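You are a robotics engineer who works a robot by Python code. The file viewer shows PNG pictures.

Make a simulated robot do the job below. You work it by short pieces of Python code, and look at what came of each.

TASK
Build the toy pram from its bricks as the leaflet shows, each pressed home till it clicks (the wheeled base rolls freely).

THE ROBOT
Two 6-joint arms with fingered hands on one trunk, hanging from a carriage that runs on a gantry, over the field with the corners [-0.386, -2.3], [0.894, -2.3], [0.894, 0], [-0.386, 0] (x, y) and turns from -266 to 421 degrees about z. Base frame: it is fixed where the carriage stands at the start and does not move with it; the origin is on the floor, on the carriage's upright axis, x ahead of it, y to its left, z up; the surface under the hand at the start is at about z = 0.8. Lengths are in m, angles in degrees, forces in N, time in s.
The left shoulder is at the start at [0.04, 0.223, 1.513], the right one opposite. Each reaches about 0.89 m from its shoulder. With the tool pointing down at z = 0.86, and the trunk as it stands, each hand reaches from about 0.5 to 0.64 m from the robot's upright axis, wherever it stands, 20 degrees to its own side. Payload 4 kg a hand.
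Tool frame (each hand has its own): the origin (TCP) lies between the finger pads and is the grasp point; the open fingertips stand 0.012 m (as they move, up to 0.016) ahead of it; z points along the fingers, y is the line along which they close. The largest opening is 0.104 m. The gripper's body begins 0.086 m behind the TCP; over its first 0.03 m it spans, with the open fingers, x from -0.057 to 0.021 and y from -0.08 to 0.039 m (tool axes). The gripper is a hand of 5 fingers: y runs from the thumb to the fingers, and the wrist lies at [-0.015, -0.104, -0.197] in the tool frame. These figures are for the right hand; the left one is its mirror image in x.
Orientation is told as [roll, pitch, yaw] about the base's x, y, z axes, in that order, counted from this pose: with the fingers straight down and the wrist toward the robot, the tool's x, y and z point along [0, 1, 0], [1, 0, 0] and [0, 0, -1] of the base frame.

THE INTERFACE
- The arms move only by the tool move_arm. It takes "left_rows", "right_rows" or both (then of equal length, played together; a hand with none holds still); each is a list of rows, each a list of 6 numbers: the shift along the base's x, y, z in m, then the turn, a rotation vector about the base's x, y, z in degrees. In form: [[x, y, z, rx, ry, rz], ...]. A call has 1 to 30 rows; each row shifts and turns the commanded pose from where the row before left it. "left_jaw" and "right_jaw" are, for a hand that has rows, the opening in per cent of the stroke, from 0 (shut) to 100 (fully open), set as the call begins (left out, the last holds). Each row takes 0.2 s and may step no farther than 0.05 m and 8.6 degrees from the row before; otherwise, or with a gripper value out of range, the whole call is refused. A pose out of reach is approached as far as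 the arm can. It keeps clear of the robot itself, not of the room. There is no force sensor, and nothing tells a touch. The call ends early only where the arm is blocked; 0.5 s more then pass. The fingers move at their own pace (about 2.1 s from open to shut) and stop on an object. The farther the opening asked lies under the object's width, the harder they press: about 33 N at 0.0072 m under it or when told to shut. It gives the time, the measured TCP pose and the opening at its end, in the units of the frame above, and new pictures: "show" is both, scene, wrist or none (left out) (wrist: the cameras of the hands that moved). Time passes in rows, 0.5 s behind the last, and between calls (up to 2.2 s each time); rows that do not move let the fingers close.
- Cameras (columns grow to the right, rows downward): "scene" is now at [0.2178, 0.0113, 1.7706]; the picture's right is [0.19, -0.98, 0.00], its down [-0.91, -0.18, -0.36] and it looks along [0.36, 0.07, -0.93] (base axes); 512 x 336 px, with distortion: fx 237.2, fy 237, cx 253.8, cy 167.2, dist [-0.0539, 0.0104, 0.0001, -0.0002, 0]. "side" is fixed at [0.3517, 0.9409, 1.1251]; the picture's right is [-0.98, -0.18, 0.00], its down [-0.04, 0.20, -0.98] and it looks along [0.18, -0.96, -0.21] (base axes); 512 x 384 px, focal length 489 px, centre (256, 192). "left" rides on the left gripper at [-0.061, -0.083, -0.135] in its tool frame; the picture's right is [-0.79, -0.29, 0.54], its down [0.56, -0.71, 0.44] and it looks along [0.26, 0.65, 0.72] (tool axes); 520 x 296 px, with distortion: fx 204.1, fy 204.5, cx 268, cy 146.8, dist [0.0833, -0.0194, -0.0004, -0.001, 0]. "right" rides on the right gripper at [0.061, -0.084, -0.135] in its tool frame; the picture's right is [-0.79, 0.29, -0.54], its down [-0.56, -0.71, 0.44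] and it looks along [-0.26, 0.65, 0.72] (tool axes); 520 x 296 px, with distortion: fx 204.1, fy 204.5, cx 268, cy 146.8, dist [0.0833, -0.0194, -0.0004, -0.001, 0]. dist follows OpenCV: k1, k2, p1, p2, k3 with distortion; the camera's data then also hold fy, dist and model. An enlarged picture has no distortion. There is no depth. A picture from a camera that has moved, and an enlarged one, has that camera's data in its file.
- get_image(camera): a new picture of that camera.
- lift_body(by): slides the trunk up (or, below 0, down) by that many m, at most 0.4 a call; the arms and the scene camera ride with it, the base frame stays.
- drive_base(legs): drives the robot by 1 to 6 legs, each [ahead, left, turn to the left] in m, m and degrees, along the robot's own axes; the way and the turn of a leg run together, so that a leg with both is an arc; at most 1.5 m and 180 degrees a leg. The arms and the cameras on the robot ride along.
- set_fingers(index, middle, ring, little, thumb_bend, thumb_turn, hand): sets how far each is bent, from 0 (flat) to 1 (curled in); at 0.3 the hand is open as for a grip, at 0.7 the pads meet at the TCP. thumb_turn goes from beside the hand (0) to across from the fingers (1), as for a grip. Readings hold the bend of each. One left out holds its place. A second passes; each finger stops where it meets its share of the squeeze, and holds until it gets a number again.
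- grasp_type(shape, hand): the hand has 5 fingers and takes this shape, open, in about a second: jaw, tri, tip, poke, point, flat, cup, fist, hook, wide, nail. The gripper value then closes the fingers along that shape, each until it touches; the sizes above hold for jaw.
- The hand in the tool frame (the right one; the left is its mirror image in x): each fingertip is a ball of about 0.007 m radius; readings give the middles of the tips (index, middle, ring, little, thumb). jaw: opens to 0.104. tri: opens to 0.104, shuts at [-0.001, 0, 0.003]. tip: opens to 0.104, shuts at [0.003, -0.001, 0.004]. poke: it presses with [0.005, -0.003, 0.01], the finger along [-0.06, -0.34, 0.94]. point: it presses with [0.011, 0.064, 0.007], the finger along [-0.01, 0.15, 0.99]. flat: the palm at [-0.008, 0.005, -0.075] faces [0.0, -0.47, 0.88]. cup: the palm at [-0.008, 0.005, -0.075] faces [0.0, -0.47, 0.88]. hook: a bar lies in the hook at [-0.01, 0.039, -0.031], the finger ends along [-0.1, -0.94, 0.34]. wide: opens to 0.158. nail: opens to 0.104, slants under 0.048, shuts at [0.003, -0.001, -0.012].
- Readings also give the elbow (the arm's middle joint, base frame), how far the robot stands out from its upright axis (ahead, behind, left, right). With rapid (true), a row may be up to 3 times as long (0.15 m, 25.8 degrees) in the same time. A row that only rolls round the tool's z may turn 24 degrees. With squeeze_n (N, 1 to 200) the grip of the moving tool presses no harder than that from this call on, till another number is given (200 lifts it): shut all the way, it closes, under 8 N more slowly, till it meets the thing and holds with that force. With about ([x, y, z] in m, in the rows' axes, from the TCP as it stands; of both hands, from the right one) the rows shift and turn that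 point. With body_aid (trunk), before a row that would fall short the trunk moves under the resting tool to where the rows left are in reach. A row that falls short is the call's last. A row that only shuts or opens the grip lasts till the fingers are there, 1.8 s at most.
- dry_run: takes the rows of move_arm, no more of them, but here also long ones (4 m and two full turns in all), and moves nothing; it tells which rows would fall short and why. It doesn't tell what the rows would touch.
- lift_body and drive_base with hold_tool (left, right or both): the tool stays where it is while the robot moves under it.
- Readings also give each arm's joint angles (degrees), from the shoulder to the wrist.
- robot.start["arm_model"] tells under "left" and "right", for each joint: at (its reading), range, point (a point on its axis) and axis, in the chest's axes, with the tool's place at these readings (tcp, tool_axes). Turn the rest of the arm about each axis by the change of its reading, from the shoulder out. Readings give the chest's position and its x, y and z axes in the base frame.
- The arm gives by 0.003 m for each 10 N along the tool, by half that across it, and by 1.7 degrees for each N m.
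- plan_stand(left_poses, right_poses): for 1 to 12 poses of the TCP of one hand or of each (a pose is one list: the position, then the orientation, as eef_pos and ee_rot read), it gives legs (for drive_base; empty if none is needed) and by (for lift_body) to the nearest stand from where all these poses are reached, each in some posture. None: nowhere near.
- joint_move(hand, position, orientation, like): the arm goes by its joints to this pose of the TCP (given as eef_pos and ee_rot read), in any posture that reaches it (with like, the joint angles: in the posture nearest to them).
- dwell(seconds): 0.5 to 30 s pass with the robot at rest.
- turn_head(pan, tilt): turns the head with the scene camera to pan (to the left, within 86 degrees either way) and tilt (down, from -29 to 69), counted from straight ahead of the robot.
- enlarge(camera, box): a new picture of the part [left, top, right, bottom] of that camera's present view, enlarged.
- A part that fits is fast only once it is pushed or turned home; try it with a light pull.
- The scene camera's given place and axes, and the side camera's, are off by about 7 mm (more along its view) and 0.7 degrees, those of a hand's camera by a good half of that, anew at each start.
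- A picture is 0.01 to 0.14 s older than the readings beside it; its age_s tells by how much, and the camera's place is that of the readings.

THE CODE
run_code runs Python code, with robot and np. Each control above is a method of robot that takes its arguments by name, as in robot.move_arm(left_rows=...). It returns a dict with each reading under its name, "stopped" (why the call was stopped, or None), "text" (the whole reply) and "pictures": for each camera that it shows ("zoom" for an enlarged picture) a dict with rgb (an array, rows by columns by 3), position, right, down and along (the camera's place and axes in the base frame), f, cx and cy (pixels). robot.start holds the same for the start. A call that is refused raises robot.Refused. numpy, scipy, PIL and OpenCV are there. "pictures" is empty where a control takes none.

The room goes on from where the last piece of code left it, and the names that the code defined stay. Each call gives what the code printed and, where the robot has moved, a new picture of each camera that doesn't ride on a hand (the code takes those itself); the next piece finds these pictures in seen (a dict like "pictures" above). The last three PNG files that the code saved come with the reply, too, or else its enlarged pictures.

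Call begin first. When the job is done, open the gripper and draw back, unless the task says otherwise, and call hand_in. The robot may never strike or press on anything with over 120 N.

Request:
begin()

```text
The code runs in /workdir/runs/start0.
clock: 0.0
left_eef_pos: [0.3225, 0.3695, 1.0574]
left_ee_rot: [0.0, 0.1, 0.0]
left_grip_width: 0.1039
left_shape: jaw
left_bend: [0.3, 0.3, 0.3, 0.3, 0.3, 0.98]
left_fingertips: [[-0.0112, 0.0576, 0.0025], [0.0104, 0.0587, 0.0039], [0.0317, 0.0595, 0.0001], [0.0552, 0.0554, -0.0176], [0.0006, -0.059, 0.0021]]
left_joint angles: [-36.3, 38.8, 0.0, 129.7, 13.0, -53.6, 29.8]
left_elbow: [-0.0954, 0.4397, 1.2775]
right_eef_pos: [0.6384, -0.0306, 1.0177]
right_ee_rot: [-0.4, 0.0, -0.2]
right_grip_width: 0.1038
right_shape: jaw
right_bend: [0.3, 0.3, 0.3, 0.3, 0.3, 0.98]
right_fingertips: [[0.0114, 0.0584, 0.0033], [-0.0105, 0.059, 0.0038], [-0.0312, 0.0593, -0.0001], [-0.055, 0.0545, -0.0189], [-0.0003, -0.0586, 0.0026]]
right_joint angles: [29.7, -13.1, 0.0, 62.2, 163.9, 55.7, -172.5]
right_elbow: [0.2293, -0.1436, 1.2357]
trunk travel left (down, up): [-0.686, 0.114]
robot x, y, heading: [-0.0027, -0.001, -0.1]
stands out: [0.714, 0.166, 0.517, 0.29]
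chest position: [-0.0, 0.0002, 1.5133]
chest axes: [[1.0, 0.0, 0.0], [0.0, 1.0, 0.0], [0.0, 0.0, 1.0]]
head pan, tilt: [11.1, 68.8]
at 0 s; pictures: scene, side
```

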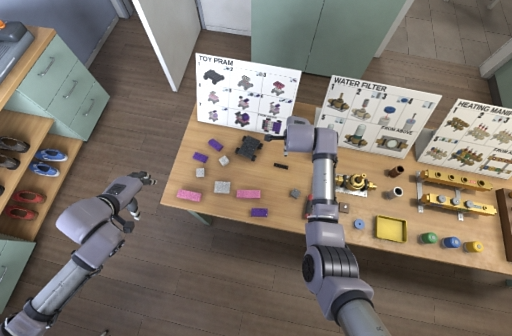

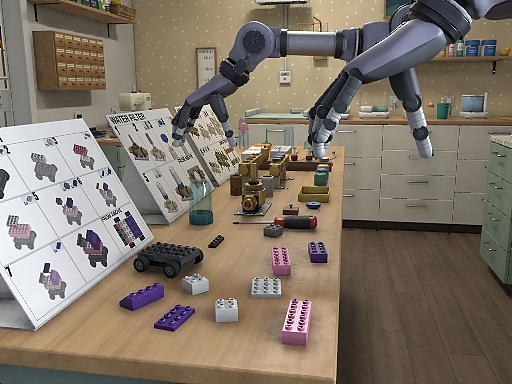

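```python
print(robot.start.keys())
print(robot.start['arm_model'])
from PIL import Image
import cv2
def save(r,name,key='zoom'):
    Image.fromarray(r['pictures'][key]['rgb']).save(name)
r=robot.enlarge(camera='scene',box=[190,48,306,140]); save(r,'a.png'); print(r['text']); print(r['pictures']['zoom']['rgb'].shape)
r=robot.enlarge(camera='scene',box=[170,125,310,225]); save(r,'b.png')
r=robot.enlarge(camera='side',box=[0,110,160,330]); save(r,'c.png')
```

```text
dict_keys(['stopped', 'text', 'clock', 'left_eef_pos', 'left_ee_rot', 'left_grip_width', 'left_shape', 'left_bend', 'left_fingertips', 'left_joint angles', 'left_elbow', 'right_eef_pos', 'right_ee_rot', 'right_grip_width', 'right_shape', 'right_bend', 'right_fingertips', 'right_joint angles', 'right_elbow', 'trunk travel left (down, up)', 'robot x, y, heading', 'stands out', 'chest position', 'chest axes', 'head pan, tilt', 'pictures', 'arm_model'])
{'left': {'at': [-36.25, 38.81, 0.0, 129.68, 12.97, -53.59, 29.82], 'range': [[-66.0, 170.0], [-23.0, 147.0], [0.0, 0.0], [2.0, 144.0], [-164.0, 164.0], [-115.0, 115.0], [-172.0, 172.0]], 'point': [[0.04, 0.1523, 0.0], [0.04, 0.223, 0.0], [-0.0076, 0.2877, -0.0649], [-0.0942, 0.4387, -0.2341], [0.0011, 0.4137, -0.2655], [0.2181, 0.384, -0.2581], [0.2512, 0.384, -0.302]], 'axis': [[0.0, -1.0, 0.0], [0.8064, 0.0, -0.5914], [0.0, 0.0, 0.0], [-0.3706, -0.7792, -0.5054], [-0.9148, 0.4002, 0.0539], [-0.3971, -0.8676, -0.2993], [-0.6018, 0.0, 0.7987]], 'slides': [False, False, False, False, False, False, False], 'tcp': [0.3225, 0.369, -0.4554], 'tool_axes': [[0.0, 1.0, 0.0], [1.0, 0.0, -0.0001], [-0.0001, 0.0, -1.0]]}, 'right': {'at': [29.68, -13.06, 0.0, 62.16, 163.86, 55.67, -172.46], 'range': [[-66.0, 170.0], [-23.0, 147.0], [0.0, 0.0], [2.0, 144.0], [-164.0, 164.0],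 [-115.0, 115.0], [-172.0, 172.0]], 'point': [[0.04, -0.1524, 0.0], [0.04, -0.223, 0.0], [0.0898, -0.1997, -0.0874], [0.2323, -0.1452, -0.2762], [0.3311, -0.1287, -0.3017], [0.5334, -0.0446, -0.298], [0.5666, -0.0449, -0.3419]], 'axis': [[0.0, -1.0, 0.0], [-0.8688, 0.0, -0.4952], [0.0, 0.0, 0.0], [0.1119, -0.9741, -0.1963], [0.9935, 0.1055, 0.0426], [-0.1017, 0.9913, -0.0837], [0.6025, -0.0056, -0.7981]], 'slides': [False, False, False, False, False, False, False], 'tcp': [0.6381, -0.0308, -0.4952], 'tool_axes': [[0.0031, 1.0, -0.0046], [1.0, -0.0031, 0.0008], [0.0008, -0.0046, -1.0]]}}
3.54 times; it has an f, cx and cy of its own
(333, 512, 3)
at 0 s; pictures: a.png, b.png, c.png
```

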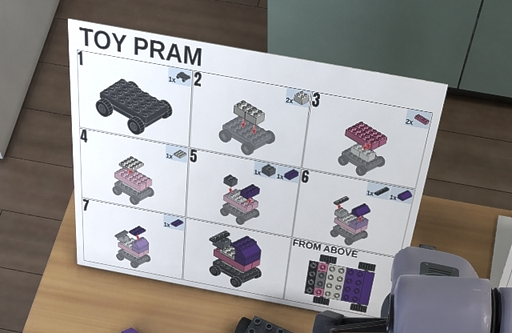

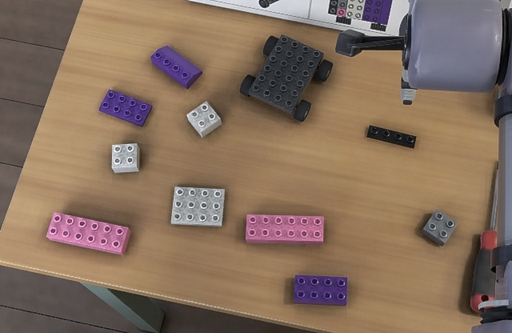

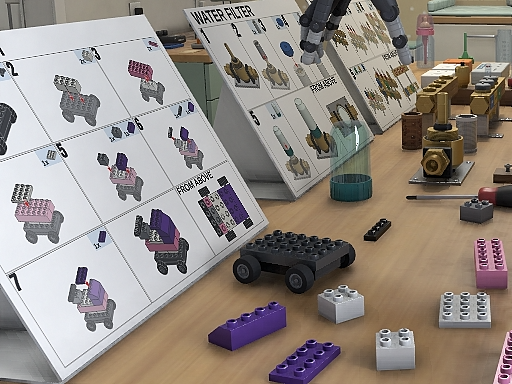

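```python
def zoom(cam,box,name=None,scale=1):
    r=robot.enlarge(camera=cam,box=box)
    p=r['pictures']['zoom']
    if name:
        im=Image.fromarray(p['rgb'])
        if scale!=1: im=im.resize((int(im.width*scale),int(im.height*scale)),Image.LANCZOS)
        im.save(name)
    return p
p=zoom('scene',[195,60,255,100],'a.png',2); print(p['rgb'].shape,{k:v for k,v in p.items() if k!='rgb'})
p=zoom('scene',[240,65,300,105],'b.png',2)
p=zoom('scene',[225,95,295,138],'c.png',2)
```

```text
(333, 512, 3) {'position': array([0.2178, 0.0113, 1.7706]), 'right': array([ 0.1931, -0.9812,  0.    ]), 'down': array([-0.9145, -0.1799, -0.3624]), 'along': array([ 0.3555,  0.07  , -0.932 ]), 'f': 1913.0, 'cx': 491.2, 'cy': 877.5, 'age_s': 0.113}
at 0 s; pictures: a.png, b.png, c.png
```

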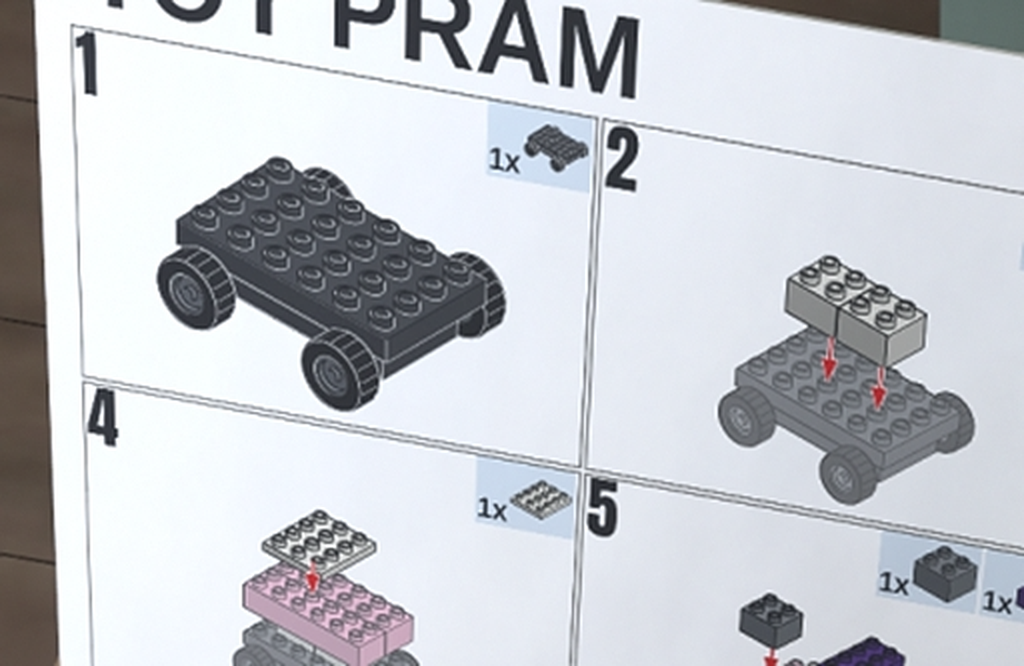

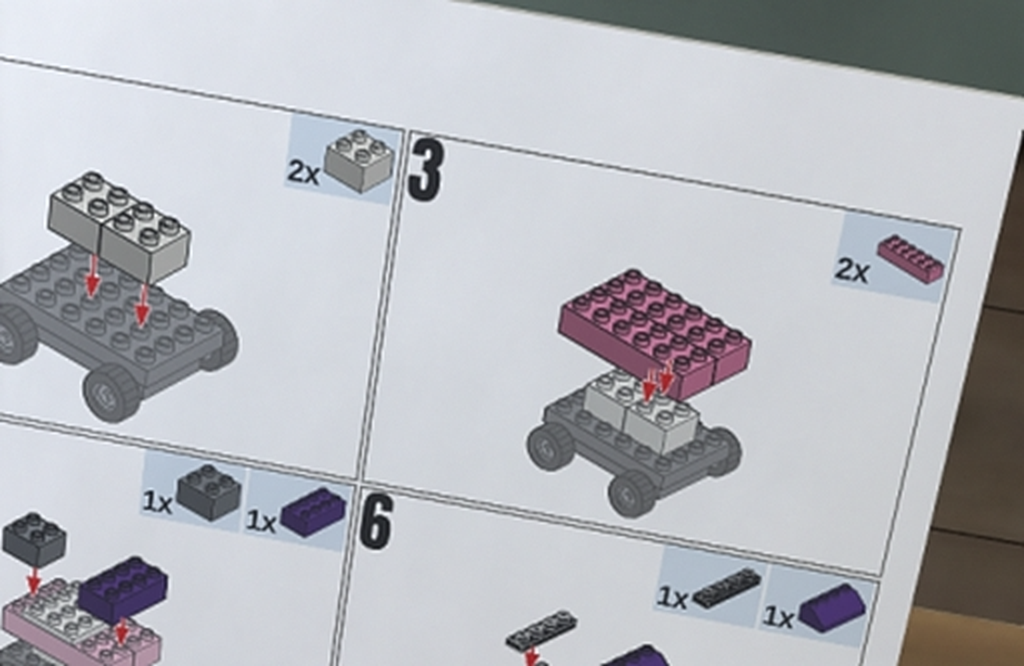

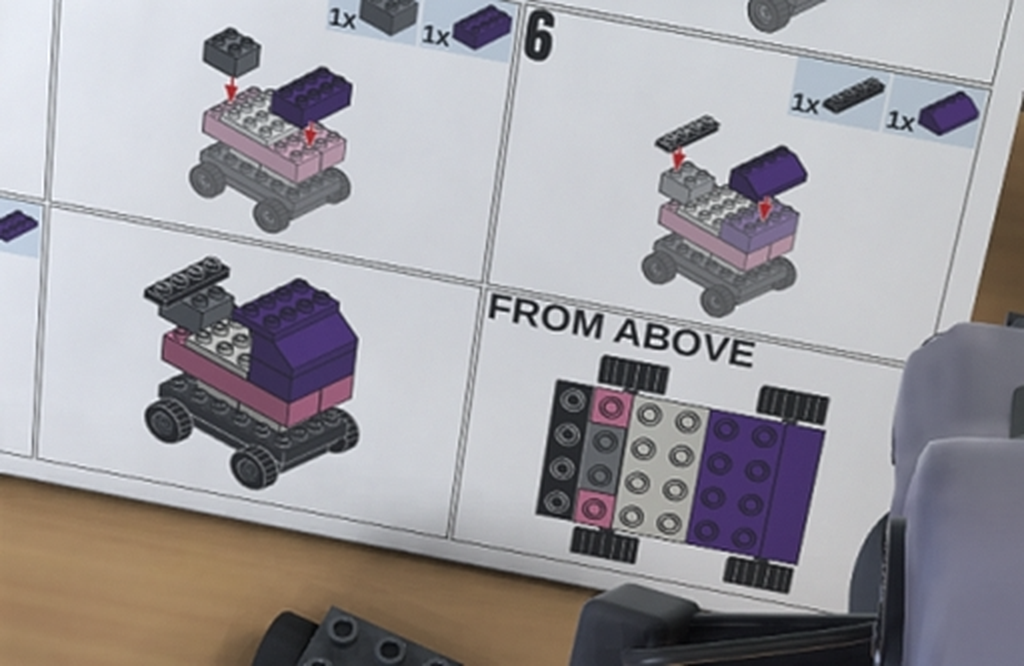

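```python
p=zoom('scene',[196,82,240,112],'a.png',2)
p=zoom('scene',[228,85,290,118],'b.png',2)
p=zoom('scene',[196,102,266,134],'c.png',2)
```

```text
at 0 s; pictures: a.png, b.png, c.png
```

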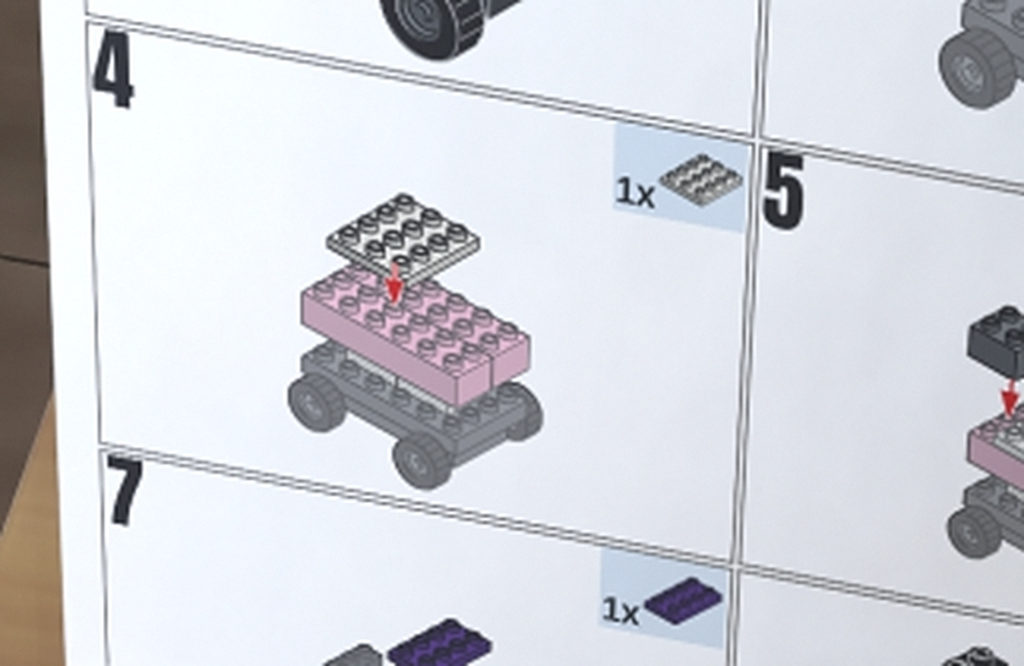

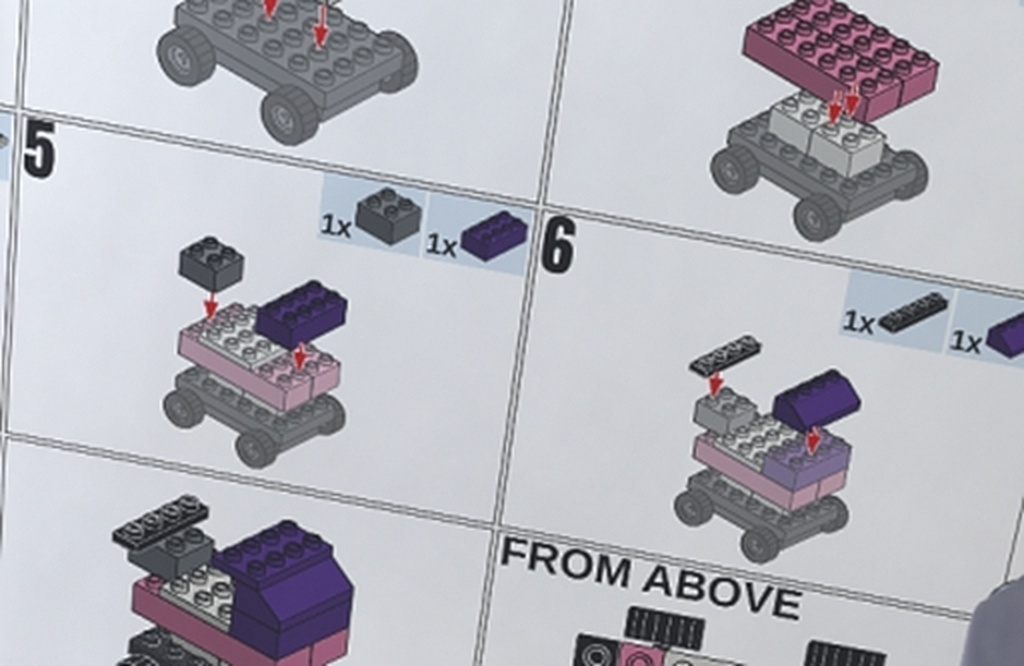

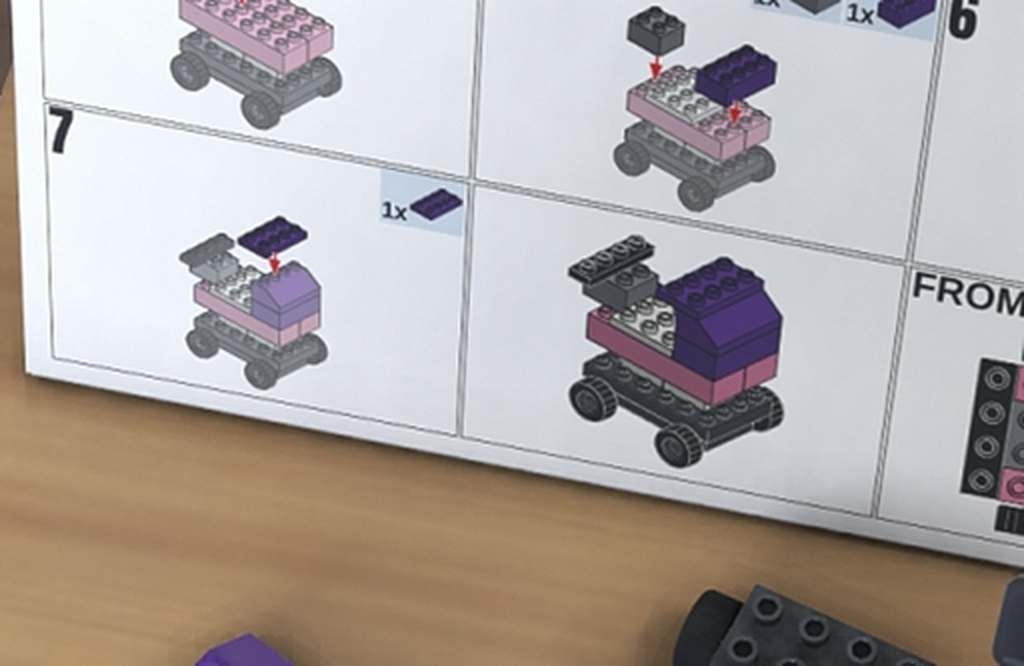

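```python
r=robot.get_image(camera='right'); print(r['text']); pr=r['pictures']['right']; print({k:v for k,v in pr.items() if k!='rgb'})
Image.fromarray(pr['rgb']).resize((1040,592),Image.LANCZOS).save('a.png')
r=robot.get_image(camera='left'); pl=r['pictures']['left']
Image.fromarray(pl['rgb']).resize((1040,592),Image.LANCZOS).save('b.png')
def ray(p,u,v):
    d=p['right']*(u-p['cx'])/p['f']+p['down']*(v-p['cy'])/p['f']+p['along']
    return d/np.linalg.norm(d)
def hit(p,u,v,z):
    d=ray(p,u,v); return p['position']+d*(z-p['position'][2])/d[2]
def proj(p,X):
    X=np.atleast_2d(X)-p['position']
    return np.stack([p['cx']+p['f']*(X@p['right'])/(X@p['along']),p['cy']+p['f']*(X@p['down'])/(X@p['along'])],1)
p=zoom('scene',[170,125,310,225],'c.png',2)
for n,(u,v) in dict(base=(287,73),slope=(176,65),pplate=(125,105),g1=(204,117),g2=(125,156),wplate=(198,205),pink1=(88,232),pink2=(285,227),purple=(321,289),black=(391,136),dgray=(440,225),pk_a=(252,233),pk_b=(317,233)).items():
    print(n,hit(p,u,v,0.82).round(4))
```

```text
taken
{'position': array([0.555 , 0.0313, 1.1524]), 'right': array([ 0.2854, -0.7874,  0.5464]), 'down': array([-0.7074, -0.5578, -0.4343]), 'along': array([ 0.6467, -0.2625, -0.7162]), 'f': 204.1, 'cx': 268.0, 'cy': 146.8, 'fy': 204.5, 'dist': array([ 0.0833, -0.0194, -0.0004, -0.001 ,  0.    ]), 'model': 'radial', 'age_s': 0.096}
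base [0.6718 0.1215 0.82  ]
slope [0.6546 0.2716 0.82  ]
pplate [0.5841 0.3232 0.82  ]
g1 [0.5875 0.2161 0.82  ]
g2 [0.5144 0.3035 0.82  ]
wplate [0.4686 0.1949 0.82  ]
pink1 [0.408  0.3212 0.82  ]
pink2 [0.4618 0.0812 0.82  ]
purple [0.3943 0.0227 0.82  ]
black [ 0.6085 -0.0303  0.82  ]
dgray [ 0.5018 -0.1088  0.82  ]
pk_a [0.4463 0.12   0.82  ]
pk_b [0.462  0.0405 0.82  ]
at 0 s; pictures: a.png, b.png, c.png
```

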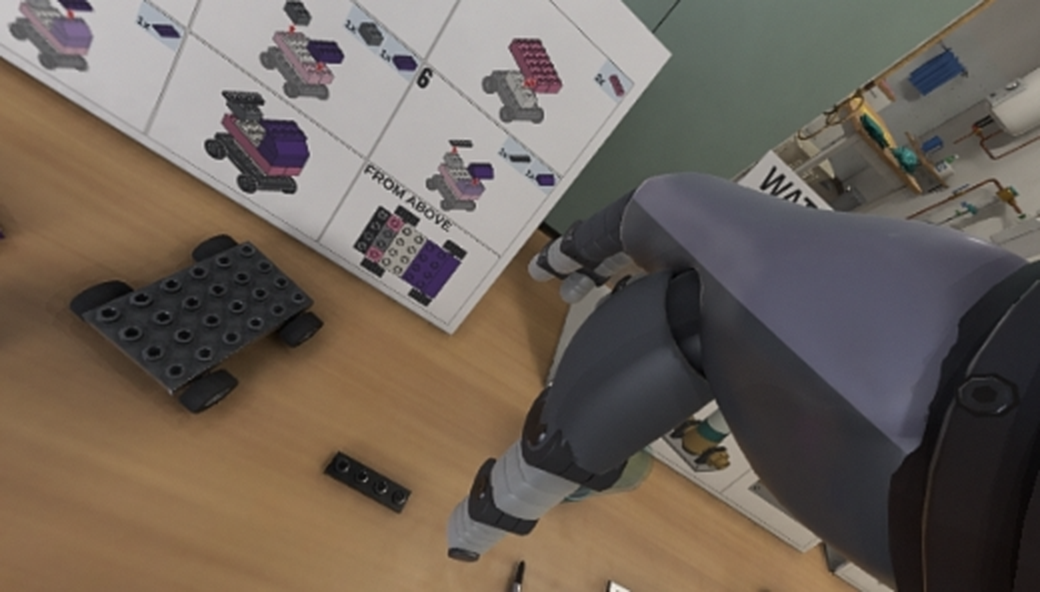

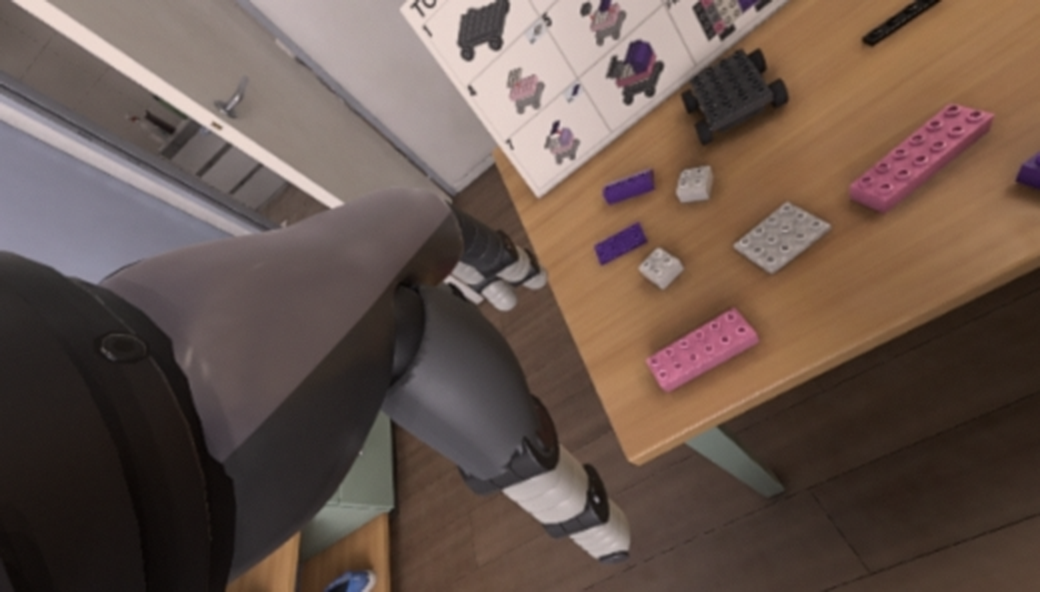

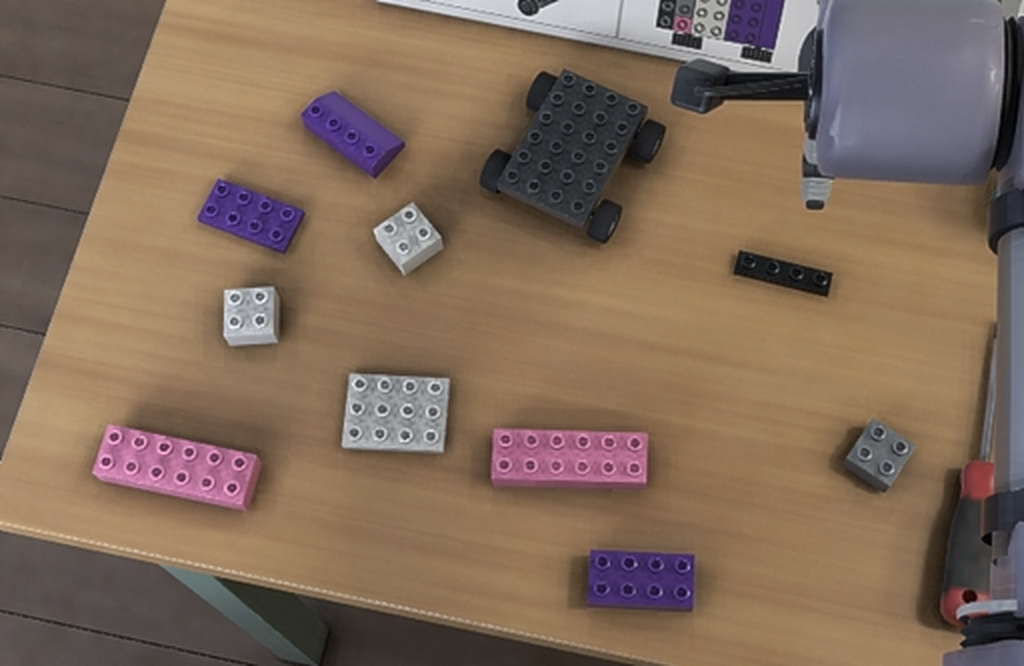

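```python
from scipy.spatial.transform import Rotation as Rot
from scipy.optimize import least_squares
np.set_printoptions(suppress=True,precision=4,linewidth=160)
AM=robot.start['arm_model']
R0=np.array([[0,1,0],[1,0,0],[0,0,-1.]]).T
def rpy2R(rpy): return Rot.from_euler('xyz',rpy,degrees=True).as_matrix()@R0
def R2rpy(R): return Rot.from_matrix(R@R0.T).as_euler('xyz',degrees=True)
def rv(v): return Rot.from_rotvec(np.radians(v)).as_matrix()
def fk(h,q,full=False):
    m=AM[h]; R=np.eye(3); t=np.zeros(3); pts=[]
    for i in range(7):
        a=np.array(m['axis'][i]); p=np.array(m['point'][i])
        pts.append(R@p+t)
        if np.linalg.norm(a)<0.5: continue
        Ri=rv(a/np.linalg.norm(a)*(q[i]-m['at'][i]))
        t=R@(p-Ri@p)+t; R=R@Ri
    P=R@np.array(m['tcp'])+t; Rt=R@np.array(m['tool_axes']).T
    return (P,Rt,pts) if full else (P,Rt)
IDX=[0,1,3,4,5,6]
def ik(h,P,R,q0,chest=(0,0,1.5133),head=0):
    Rc=rv([0,0,head]); Pc=Rc.T@(np.array(P)-chest); Rcc=Rc.T@R
    rg=np.array(AM[h]['range'])[IDX]
    def f(x):
        q=np.zeros(7); q[IDX]=x; p,r=fk(h,q)
        return np.r_[(p-Pc)*1000,Rot.from_matrix(r@Rcc.T).as_rotvec()*300]
    x0=np.clip(np.array(q0,float)[IDX],rg[:,0]+.1,rg[:,1]-.1)
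    s=least_squares(f,x0,bounds=(rg[:,0],rg[:,1]),max_nfev=60)
    q=np.zeros(7); q[IDX]=s.x
    return q,np.linalg.norm(s.fun)
QN={'right':[0,20,0,90,0,-55,0],'left':[0,20,0,90,0,-55,0]}
S=robot.start
print(ik('right',S['right_eef_pos'],rpy2R(S['right_ee_rot']),QN['right']))
for cz in [1.5133,1.4,1.3]:
  print('chest',cz)
  for P in [(0.45,0.0,0.83),(0.55,0.0,0.83),(0.55,0.1,0.83),(0.55,-0.15,0.83)]:
    out=[]
    for yaw in [-45,0,30,60,90,120]:
        q,e=ik('right',P,rpy2R([0,0,yaw]),QN['right'],chest=(0,0,cz))
        out.append(f"{yaw}:{'ok' if e<1 else 'NO'}{q[IDX].round().astype(int).tolist()}")
    print(P,' '.join(out))
```

```text
(array([ 32.6928, -23.    ,   0.    ,  47.9728, -30.5949, -48.1992,  20.0167]), np.float64(14.995261806055295))
chest 1.5133
(0.45, 0.0, 0.83) -45:NO[26, -23, 2, -93, -46, 130] 0:NO[6, -23, 39, -74, -20, 61] 30:NO[7, -23, 55, -6, -30, -30] 60:ok[14, -19, 53, 18, -48, -68] 90:ok[29, -16, 31, 27, -59, -97] 120:NO[39, -17, 15, 24, -66, -120]
(0.55, 0.0, 0.83) -45:NO[34, -23, 2, -83, -44, 121] 0:NO[33, -17, 2, -98, -17, 97] 30:NO[36, -19, 10, -7, -12, -17] 60:NO[39, -15, 15, 30, -34, -75] 90:NO[42, -14, 16, 32, -51, -99] 120:NO[44, -16, 15, 25, -65, -119]
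(0.55, 0.1, 0.83) -45:NO[31, -23, 2, -93, -36, 130] 0:NO[32, -23, 2, -105, -20, 104] 30:NO[34, -23, 2, -77, -5, 52] 60:NO[39, -23, 13, 21, -27, -66] 90:NO[41, -22, 14, 25, -45, -92] 120:NO[43, -23, 14, 21, -59, -113]
(0.55, -0.15, 0.83) -45:NO[35, -13, 2, -78, -39, 115] 0:ok[21, -11, 34, -31, -20, 26] 30:ok[25, -6, 39, 22, -33, -44] 60:NO[39, -2, 18, 44, -44, -88] 90:NO[42, -2, 17, 40, -60, -109] 120:NO[44, -4, 16, 30, -72, -128]
chest 1.4
(0.45, 0.0, 0.83) -45:NO[13, -23, 39, -75, -45, 97] 0:NO[2, -23, 76, -16, -43, 1] 30:NO[2, -23, 83, 3, -55, -37] 60:NO[7, -23, 82, 11, -70, -63] 90:ok[16, -21, 72, 17, -85, -86] 120:ok[27, -20, 55, 17, -96, -109]
(0.55, 0.0, 0.83) -45:NO[41, -23, 2, -72, -48, 110] 0:NO[21, -23, 48, -33, -37, 22] 30:NO[19, -23, 61, -5, -48, -27] 60:ok[25, -19, 57, 14, -62, -59] 90:ok[41, -16, 33, 26, -70, -88] 120:NO[52, -17, 15, 25, -77, -114]
(0.55, 0.1, 0.83) -45:NO[37, -23, 2, -86, -37, 122] 0:NO[37, -23, 2, -101, -18, 100] 30:NO[49, -23, 2, 9, -20, -26] 60:NO[53, -23, 2, 27, -34, -64] 90:NO[51, -23, 13, 26, -55, -87] 120:NO[52, -23, 13, 25, -71, -109]
(0.55, -0.15, 0.83) -45:ok[17, -20, 56, -56, -58, 71] 0:ok[12, -15, 73, -18, -48, 6] 30:ok[15, -8, 75, 11, -58, -33] 60:ok[23, -3, 66, 30, -71, -65] 90:ok[37, -2, 45, 36, -82, -94] 120:NO[52, -4, 16, 30, -85, -124]
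chest 1.3
(0.45, 0.0, 0.83) -45:NO[14, -23, 76, -37, -72, 51] 0:NO[3, -23, 96, -8, -66, -7] 30:NO[4, -23, 100, 6, -75, -36] 60:NO[9, -23, 97, 13, -88, -59] 90:NO[16, -23, 89, 17, -102, -80] 120:NO[26, -23, 75, 17, -114, -102]
(0.55, 0.0, 0.83) -45:NO[36, -23, 40, -46, -66, 71] 0:NO[21, -23, 73, -17, -60, 4] 30:NO[20, -23, 79, -1, -68, -29] 60:NO[24, -23, 77, 9, -80, -54] 90:ok[34, -19, 63, 21, -92, -78] 120:ok[50, -18, 35, 24, -96, -104]
(0.55, 0.1, 0.83) -45:NO[53, -23, 2, -48, -47, 90] 0:NO[34, -23, 48, -12, -51, 10] 30:NO[31, -23, 58, 7, -60, -27] 60:NO[35, -23, 54, 17, -70, -54] 90:NO[48, -23, 33, 24, -76, -78] 120:NO[62, -23, 10, 29, -80, -105]
(0.55, -0.15, 0.83) -45:NO[17, -23, 75, -51, -71, 55] 0:ok[12, -19, 90, -19, -66, 0] 30:ok[15, -11, 92, 8, -75, -30] 60:ok[22, -4, 86, 27, -87, -55] 90:ok[32, -2, 71, 36, -100, -82] 120:ok[44, -4, 49, 31, -109, -110]
at 0 s; pictures: none, as the robot has not moved
```

```python
import time
ST={}
def upd(r):
    for k,v in r.items():
        if k not in('pictures','text'): ST[k]=v
    if r.get('stopped'): print('STOPPED:',r['stopped'])
    return r
upd(robot.start)
def pose(h): return np.array(ST[h+'_eef_pos']),rpy2R(ST[h+'_ee_rot'])
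def show(h): print(h,np.array(ST[h+'_eef_pos']),ST[h+'_ee_rot'],'w',ST[h+'_grip_width'],'q',ST[h+'_joint angles'])
r=upd(robot.drive_base(legs=[[-0.2,0,0]])); print(r['text'])
q,e=ik('right',(0.25,-0.25,1.08),rpy2R([0,0,10]),QN['right'],chest=ST['chest position']); print(q,e)
r=upd(robot.joint_move(hand='right',position=[0.25,-0.25,1.08],orientation=[0,0,10],like=q.tolist())); print(r['text'])
```

```text
clock: 1.8
left_eef_pos: [0.1219, 0.3687, 1.058]
left_ee_rot: [0.0, 0.0, 0.2]
left_grip_width: 0.1037
left_shape: jaw
left_bend: [0.3, 0.3, 0.3, 0.3, 0.3, 0.98]
left_fingertips: [[-0.0112, 0.0576, 0.0025], [0.0104, 0.0587, 0.0039], [0.0317, 0.0595, 0.0001], [0.0552, 0.0554, -0.0176], [0.0006, -0.059, 0.0021]]
left_joint angles: [-36.2, 38.8, 0.0, 129.7, 13.0, -53.6, 29.8]
left_elbow: [-0.2954, 0.4408, 1.2794]
right_eef_pos: [0.4389, -0.0289, 1.017]
right_ee_rot: [-0.3, 0.0, 0.0]
right_grip_width: 0.1038
right_shape: jaw
right_bend: [0.3, 0.3, 0.3, 0.3, 0.3, 0.98]
right_fingertips: [[0.0114, 0.0584, 0.0033], [-0.0105, 0.059, 0.0038], [-0.0312, 0.0593, -0.0001], [-0.055, 0.0545, -0.0189], [-0.0003, -0.0586, 0.0026]]
right_joint angles: [29.7, -13.1, 0.0, 62.1, 163.9, 55.7, -172.5]
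right_elbow: [0.0339, -0.1441, 1.2384]
trunk travel left (down, up): [-0.686, 0.114]
robot x, y, heading: [-0.1973, 0.0002, 0.1]
stands out: [0.714, 0.166, 0.517, 0.29]
chest position: [-0.1989, -0.0002, 1.5135]
chest axes: [[1.0, 0.0033, -0.0002], [-0.0033, 1.0, 0.0], [0.0002, 0.0, 1.0]]
head pan, tilt: [11.1, 68.8]
[ -2.111   -0.6148   0.     119.4312   5.5838 -80.8159  -9.3034] 1.1022081454120358e-12
clock: 6.8
left_eef_pos: [0.1216, 0.3687, 1.0581]
left_ee_rot: [0.0, 0.0, 0.2]
left_grip_width: 0.1037
left_shape: jaw
left_bend: [0.3, 0.3, 0.3, 0.3, 0.3, 0.98]
left_fingertips: [[-0.0112, 0.0576, 0.0025], [0.0104, 0.0587, 0.0039], [0.0317, 0.0595, 0.0001], [0.0552, 0.0554, -0.0176], [0.0006, -0.059, 0.0021]]
left_joint angles: [-36.3, 38.8, 0.0, 129.7, 13.0, -53.6, 29.8]
left_elbow: [-0.2973, 0.4381, 1.2775]
right_eef_pos: [0.2496, -0.2496, 1.0807]
right_ee_rot: [0.0, -0.1, 10.2]
right_grip_width: 0.1038
right_shape: jaw
right_bend: [0.3, 0.3, 0.3, 0.3, 0.3, 0.98]
right_fingertips: [[0.0114, 0.0584, 0.0033], [-0.0105, 0.059, 0.0038], [-0.0312, 0.0593, -0.0001], [-0.055, 0.0545, -0.0189], [-0.0003, -0.0586, 0.0026]]
right_joint angles: [-2.3, -0.2, 0.0, 119.6, 6.0, -80.7, -9.0]
right_elbow: [-0.1437, -0.2228, 1.1688]
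trunk travel left (down, up): [-0.686, 0.114]
robot x, y, heading: [-0.1978, 0.0002, 0.1]
stands out: [0.527, 0.166, 0.517, 0.323]
chest position: [-0.1993, -0.0002, 1.5135]
chest axes: [[1.0, 0.0033, 0.0], [-0.0033, 1.0, 0.0], [0.0, 0.0, 1.0]]
head pan, tilt: [11.1, 68.8]
at 7 s; pictures: scene, side
```

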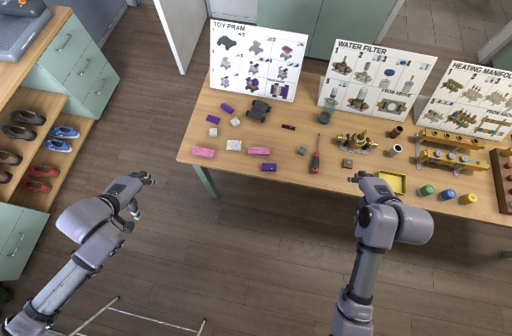

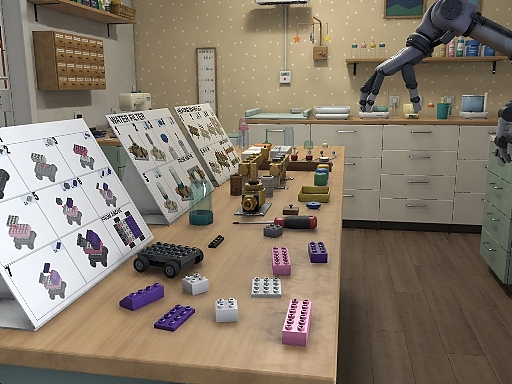

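```python
r=upd(robot.turn_head(pan=85,tilt=55)); pa=r['pictures']['scene']; Image.fromarray(pa['rgb']).resize((1024,672)).save('a.png'); print({k:v for k,v in pa.items() if k!='rgb'})
r=upd(robot.turn_head(pan=-85,tilt=55)); pb=r['pictures']['scene']; Image.fromarray(pb['rgb']).resize((1024,672)).save('b.png')
r=upd(robot.turn_head(pan=0,tilt=65))
```

```text
{'position': array([-0.0334,  0.0768,  1.7869]), 'right': array([ 0.9964, -0.0852,  0.    ]), 'down': array([-0.0699, -0.817 , -0.5724]), 'along': array([ 0.0488,  0.5703, -0.82  ]), 'f': 237.2, 'cx': 253.8, 'cy': 167.2, 'fy': 237.0, 'dist': array([-0.0539,  0.0104,  0.0001, -0.0002,  0.    ]), 'model': 'radial', 'age_s': 0.097}
at 14 s; pictures: scene, side, a.png, b.png
```

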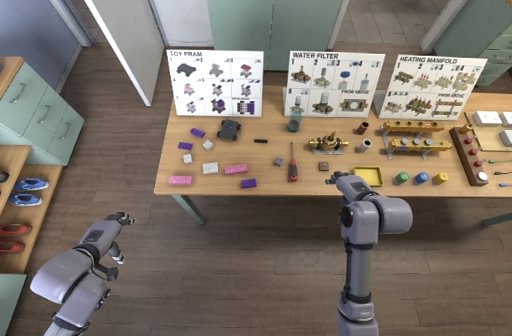

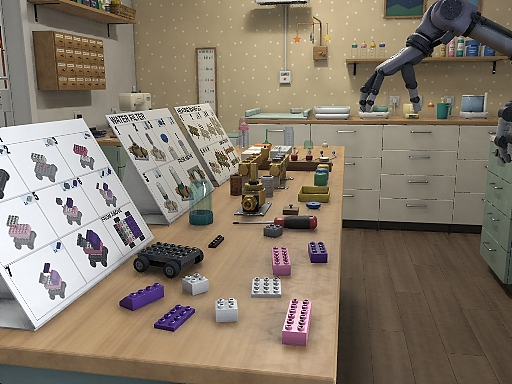

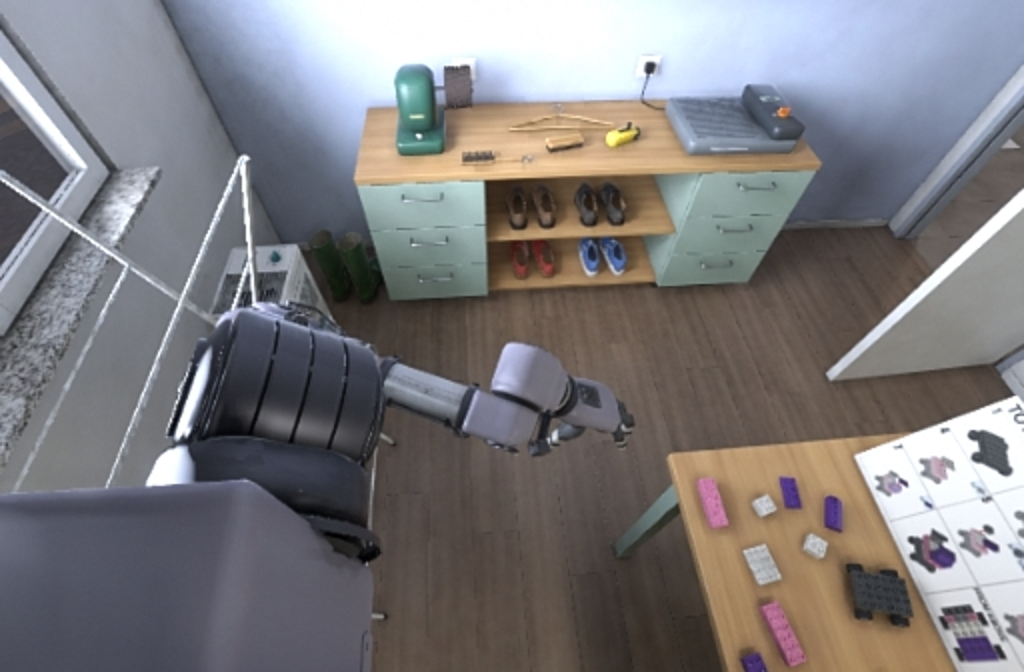

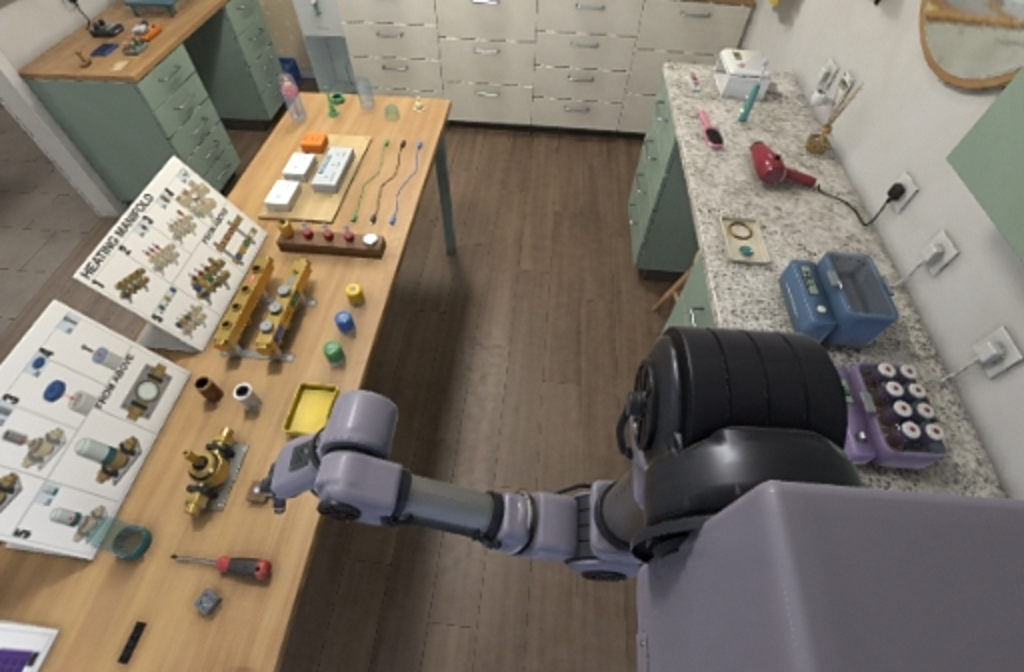

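```python
def und(p,u,v):
    if 'dist' not in p: return u,v
    K=np.array([[p['f'],0,p['cx']],[0,p['fy'],p['cy']],[0,0,1]])
    x=cv2.undistortPoints(np.array([[[u,v]]],float),K,p['dist'])[0,0]
    return x[0]*p['f']+p['cx'],x[1]*p['f']+p['cy']
def hitd(p,u,v,z): return hit(p,*und(p,u,v),z)
print('rack foot',hitd(pa,385/2,615/2,0),hitd(pa,394/2,441/2,0))
for z in [1.0,1.2,1.4]: print('rack top if z',z,hitd(pa,245/2,160/2,z))
print('cabinet',hitd(pa,390/2,298/2,0),hitd(pa,750/2,282/2,0),'door',hitd(pa,828/2,378/2,0))
print('table corner',hitd(pa,668/2,455/2,0.8),'leaflet',hitd(pa,855/2,455/2,0.8))
ps=seen['scene']; pd=seen['side']
print(hitd(ps,176,115,0.8),hitd(ps,261,116,0.8),'jar',hitd(ps,293,127,0.8),'screwdriver',hitd(ps,293,181,0.81),hitd(ps,292,143,0.8))
for z in [1.0,1.05,1.1]: print(hitd(ps,167,51,z),hitd(ps,264,51,z))
```

```text
rack foot [-0.4264  0.228   0.    ] [-0.4229  0.841   0.    ]
rack top if z 1.0 [-0.67    1.2823  1.    ]
rack top if z 1.2 [-0.5082  0.9759  1.2   ]
rack top if z 1.4 [-0.3464  0.6695  1.4   ]
cabinet [-0.4794  1.5841  0.    ] [1.3222 1.5375 0.    ] door [ 1.463   0.9649 -0.    ]
table corner [0.3453 0.415  0.8   ] leaflet [0.7633 0.3734 0.8   ]
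[0.7743 0.4002 0.8   ] [ 0.7675 -0.0336  0.8   ] jar [ 0.7013 -0.1912  0.8   ] screwdriver [ 0.41   -0.1699  0.81  ] [ 0.6092 -0.1801  0.8   ]
[1.0028 0.4204 1.    ] [ 0.9989 -0.045   1.    ]
[0.9396 0.3933 1.05  ] [ 0.936  -0.0421  1.05  ]
[0.8765 0.3662 1.1   ] [ 0.8731 -0.0391  1.1   ]
at 14 s; pictures: none, as the robot has not moved
```

```python
CMD={}
def sync(h=None):
    for k in ([h] if h else ['left','right']): CMD[k]=pose(k)
def chest():
    ax=np.array(ST['chest axes']); return np.array(ST['chest position']),np.degrees(np.arctan2(ax[0][1],ax[0][0]))
def mkrows(P0,R0_,P,R,step=0.025,astep=6,n=None):
    dP=np.array(P)-P0; dR=Rot.from_matrix(R@R0_.T).as_rotvec(degrees=True)
    if n is None: n=max(1,int(np.ceil(max(np.linalg.norm(dP)/step,np.linalg.norm(dR)/astep))))
    return [list(map(float,np.r_[dP/n,dR/n]))]*n
def play(h,rows,**kw):
    r=None
    for i in range(0,len(rows),30):
        ch=rows[i:i+30]
        r=upd(robot.move_arm(**{h+'_rows':ch},**kw))
        P,R=CMD[h]
        for w in ch: P=P+np.array(w[:3]); R=rv(w[3:])@R
        CMD[h]=(P,R)
        if r.get('stopped'):
            print(r['text'][:400]); sync(h); break
    return r
def err(h):
    P,R=pose(h); return ((P-CMD[h][0])*1000).round(1),Rot.from_matrix(R@CMD[h][1].T).as_rotvec(degrees=True).round(2)
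def goto(h,P=None,R=None,step=0.025,astep=6,**kw):
    if P is None: P=CMD[h][0]
    if R is None: R=CMD[h][1]
    R=np.array(R,float)
    if R.shape==(3,): R=rpy2R(R)
    return play(h,mkrows(*CMD[h],P,R,step,astep),**kw)
def shift(h,d,rot=(0,0,0),step=0.025,**kw):
    return goto(h,CMD[h][0]+np.array(d),rv(rot)@CMD[h][1],step=step,**kw)
def jaw(h,pc,**kw):
    return play(h,[[0.]*6],**{h+'_jaw':pc},**kw)
def reach(h,P,rpy,q0=None,st=None):
    c,hd=chest() if st is None else (np.array(st[:3]),st[3])
    R=np.array(rpy,float); R=rpy2R(R) if R.shape==(3,) else R
    q,e=ik(h,P,R,q0 if q0 is not None else QN[h],c,hd)
    rg=np.array(AM[h]['range'])[IDX]; m=np.minimum(q[IDX]-rg[:,0],rg[:,1]-q[IDX]).min()
    return (e<1),round(m,1),q[IDX].round().astype(int).tolist()
sync()
print(reach('left',(0.25,0.29,1.13),[0,0,-10]))
r=goto('left',(0.25,0.29,1.13),[0,0,-10]); show('left'); print(err('left'),ST['left_elbow'],ST['stands out'])
r=upd(robot.drive_base(legs=[[0.3,0,0],[0,0,35]])); sync(); print(r['text'])
```

```text
(np.True_, np.float64(18.7), [0, 11, 125, 15, -88, -2])
left [0.2502 0.2913 1.1282] [-0.1, -0.2, -10.1] w 0.1037 q [0.2, 11.8, 0.0, 125.1, 15.7, -87.4, -1.6]
(array([ 0.2,  1.3, -1.8]), array([-0.13, -0.18, -0.1 ])) [-0.1263, 0.2949, 1.1766] [0.529, 0.094, 0.366, 0.323]
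clock: 19.8
left_eef_pos: [0.3008, 0.4964, 1.1281]
left_ee_rot: [-0.1, -0.1, 24.6]
left_grip_width: 0.1037
left_shape: jaw
left_bend: [0.3, 0.3, 0.3, 0.3, 0.3, 0.98]
left_fingertips: [[-0.0112, 0.0576, 0.0025], [0.0104, 0.0587, 0.0039], [0.0317, 0.0595, 0.0001], [0.0552, 0.0554, -0.0176], [0.0006, -0.059, 0.0021]]
left_joint angles: [0.2, 11.9, 0.0, 125.1, 15.8, -87.4, -1.6]
left_elbow: [-0.0123, 0.2838, 1.1738]
right_eef_pos: [0.6084, 0.0501, 1.0792]
right_ee_rot: [0.0, -0.1, 44.8]
right_grip_width: 0.1038
right_shape: jaw
right_bend: [0.3, 0.3, 0.3, 0.3, 0.3, 0.98]
right_fingertips: [[0.0114, 0.0584, 0.0033], [-0.0105, 0.059, 0.0038], [-0.0312, 0.0593, -0.0001], [-0.055, 0.0545, -0.0189], [-0.0003, -0.0586, 0.0026]]
right_joint angles: [-2.2, -0.2, 0.0, 119.5, 6.0, -80.7, -9.1]
right_elbow: [0.2704, -0.1479, 1.1664]
trunk travel left (down, up): [-0.686, 0.114]
robot x, y, heading: [0.1003, -0.0006, 34.7]
stands out: [0.529, 0.094, 0.366, 0.323]
chest position: [0.0956, -0.0006, 1.5122]
chest axes: [[0.8208, 0.5712, 0.0], [-0.5712, 0.8208, 0.0], [0.0, 0.0, 1.0]]
head pan, tilt: [0.0, 64.9]
at 20 s; pictures: scene, side
```

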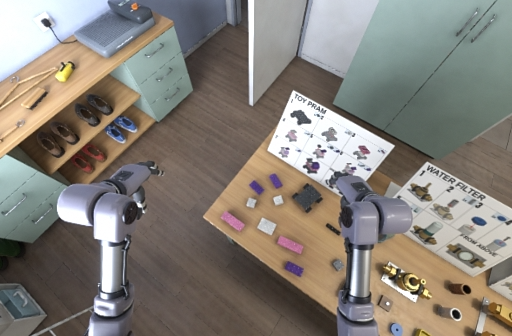

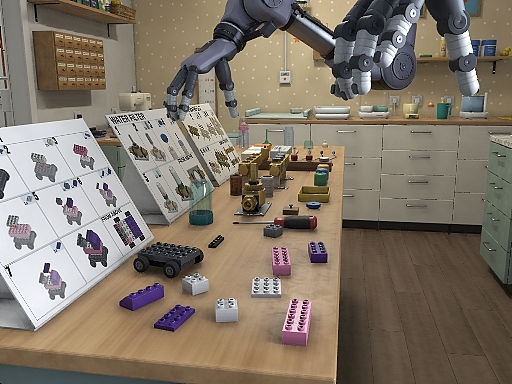

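```python
r=upd(robot.lift_body(by=-0.12)); sync()
r=upd(robot.grasp_type(shape='tri',hand='right')); print(ST['right_fingertips'],ST['right_bend'])
print(reach('right',(0.60,0.09,0.90),[0,0,60]))
r=goto('right',(0.60,0.09,0.90),[0,0,60],right_jaw=50,show='wrist'); show('right'); print(err('right'),ST['right_fingertips'])
def big(p,name,s=2): Image.fromarray(p['rgb']).resize((int(p['rgb'].shape[1]*s),int(p['rgb'].shape[0]*s)),Image.LANCZOS).save(name)
r=robot.get_image(camera='right'); big(r['pictures']['right'],'a.png')
```

```text
[[0.0114, 0.0584, 0.0033], [-0.0105, 0.059, 0.0038], [-0.0257, -0.0073, -0.0507], [-0.0416, -0.0106, -0.0573], [-0.0003, -0.0586, 0.0026]] [0.3, 0.3, 0.93, 0.93, 0.3, 0.98]
(np.True_, np.float64(20.6), [0, -2, 108, 13, -74, -26])
right [0.6027 0.0897 0.8991] [0.0, 0.2, 59.9] w 0.0581 q [0.0, -2.1, 0.0, 107.4, 13.4, -74.0, -25.5]
(array([ 2.7, -0.3, -0.9]), array([-0.17,  0.1 , -0.1 ])) [[0.0093, 0.0341, 0.0037], [-0.0102, 0.0365, 0.0043], [-0.0264, -0.0067, -0.0558], [-0.0427, -0.0098, -0.0618], [-0.0005, -0.0368, 0.003]]
at 24 s; pictures: scene, side, a.png
```

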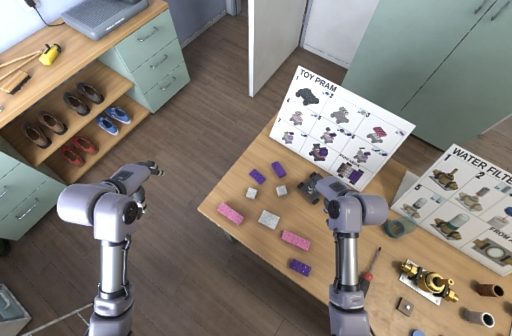

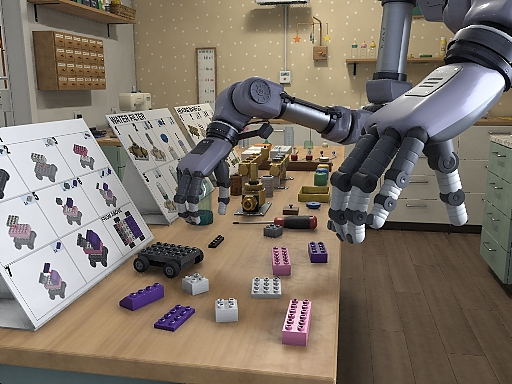

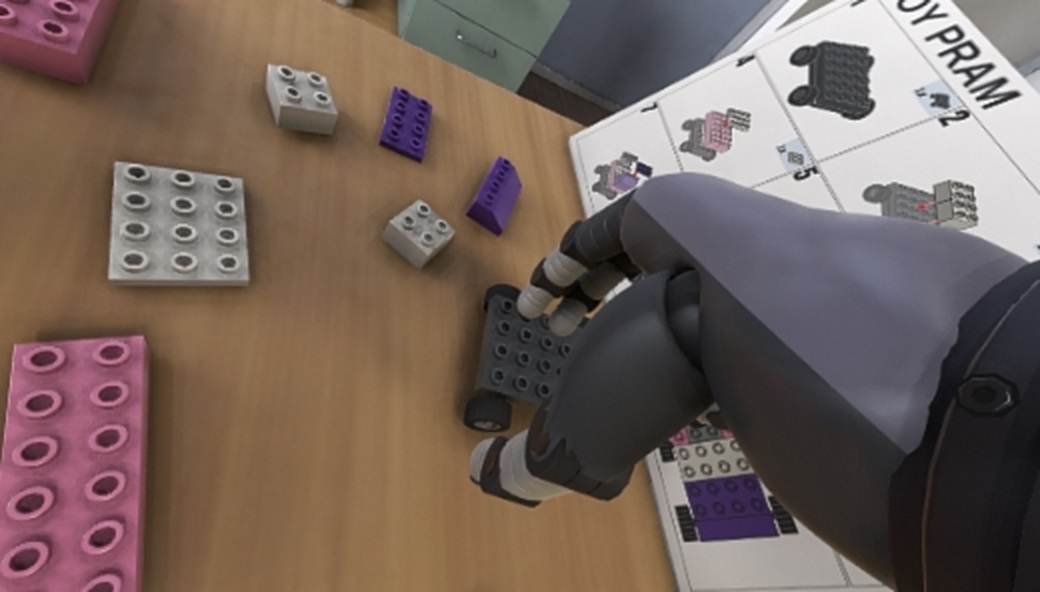

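```python
L=[]
for i in range(4):
    r=shift('right',[0,0,0.004*(-1)**i]); L.append(np.r_[err('right')]); print(err('right'),ST['chest position'],ST['right_joint angles'])
p1=zoom('right',[40,65,140,155],'a.png',2); print(p1['rgb'].shape,p1['f'])
p2=zoom('right',[180,60,280,140],'b.png',2)
p3=zoom('side',[125,230,215,290],'c.png',2)
```

```text
(array([ 1.8, -0.5, -1.4]), array([-0.26,  0.15, -0.3 ])) [0.0963, -0.0008, 1.3925] [0.0, -2.2, 0.0, 108.1, 13.3, -74.6, -25.2]
(array([ 0.4, -0.9, -1.1]), array([-0.26,  0.15, -0.2 ])) [0.0962, -0.0008, 1.3925] [-0.1, -2.3, 0.0, 107.5, 13.2, -74.0, -25.5]
(array([ 2.1, -0.9, -1.7]), array([-0.26,  0.15, -0.3 ])) [0.0963, -0.0008, 1.3925] [0.0, -2.4, 0.0, 108.1, 13.1, -74.6, -25.3]
(array([1.5, 1.2, 0.3]), array([-0.26,  0.15, -0.2 ])) [0.0963, -0.0008, 1.3925] [0.0, -2.4, 0.0, 107.6, 13.2, -74.2, -25.4]
(295, 520, 3) 696.6
at 26 s; pictures: scene, side, a.png, b.png, c.png
```

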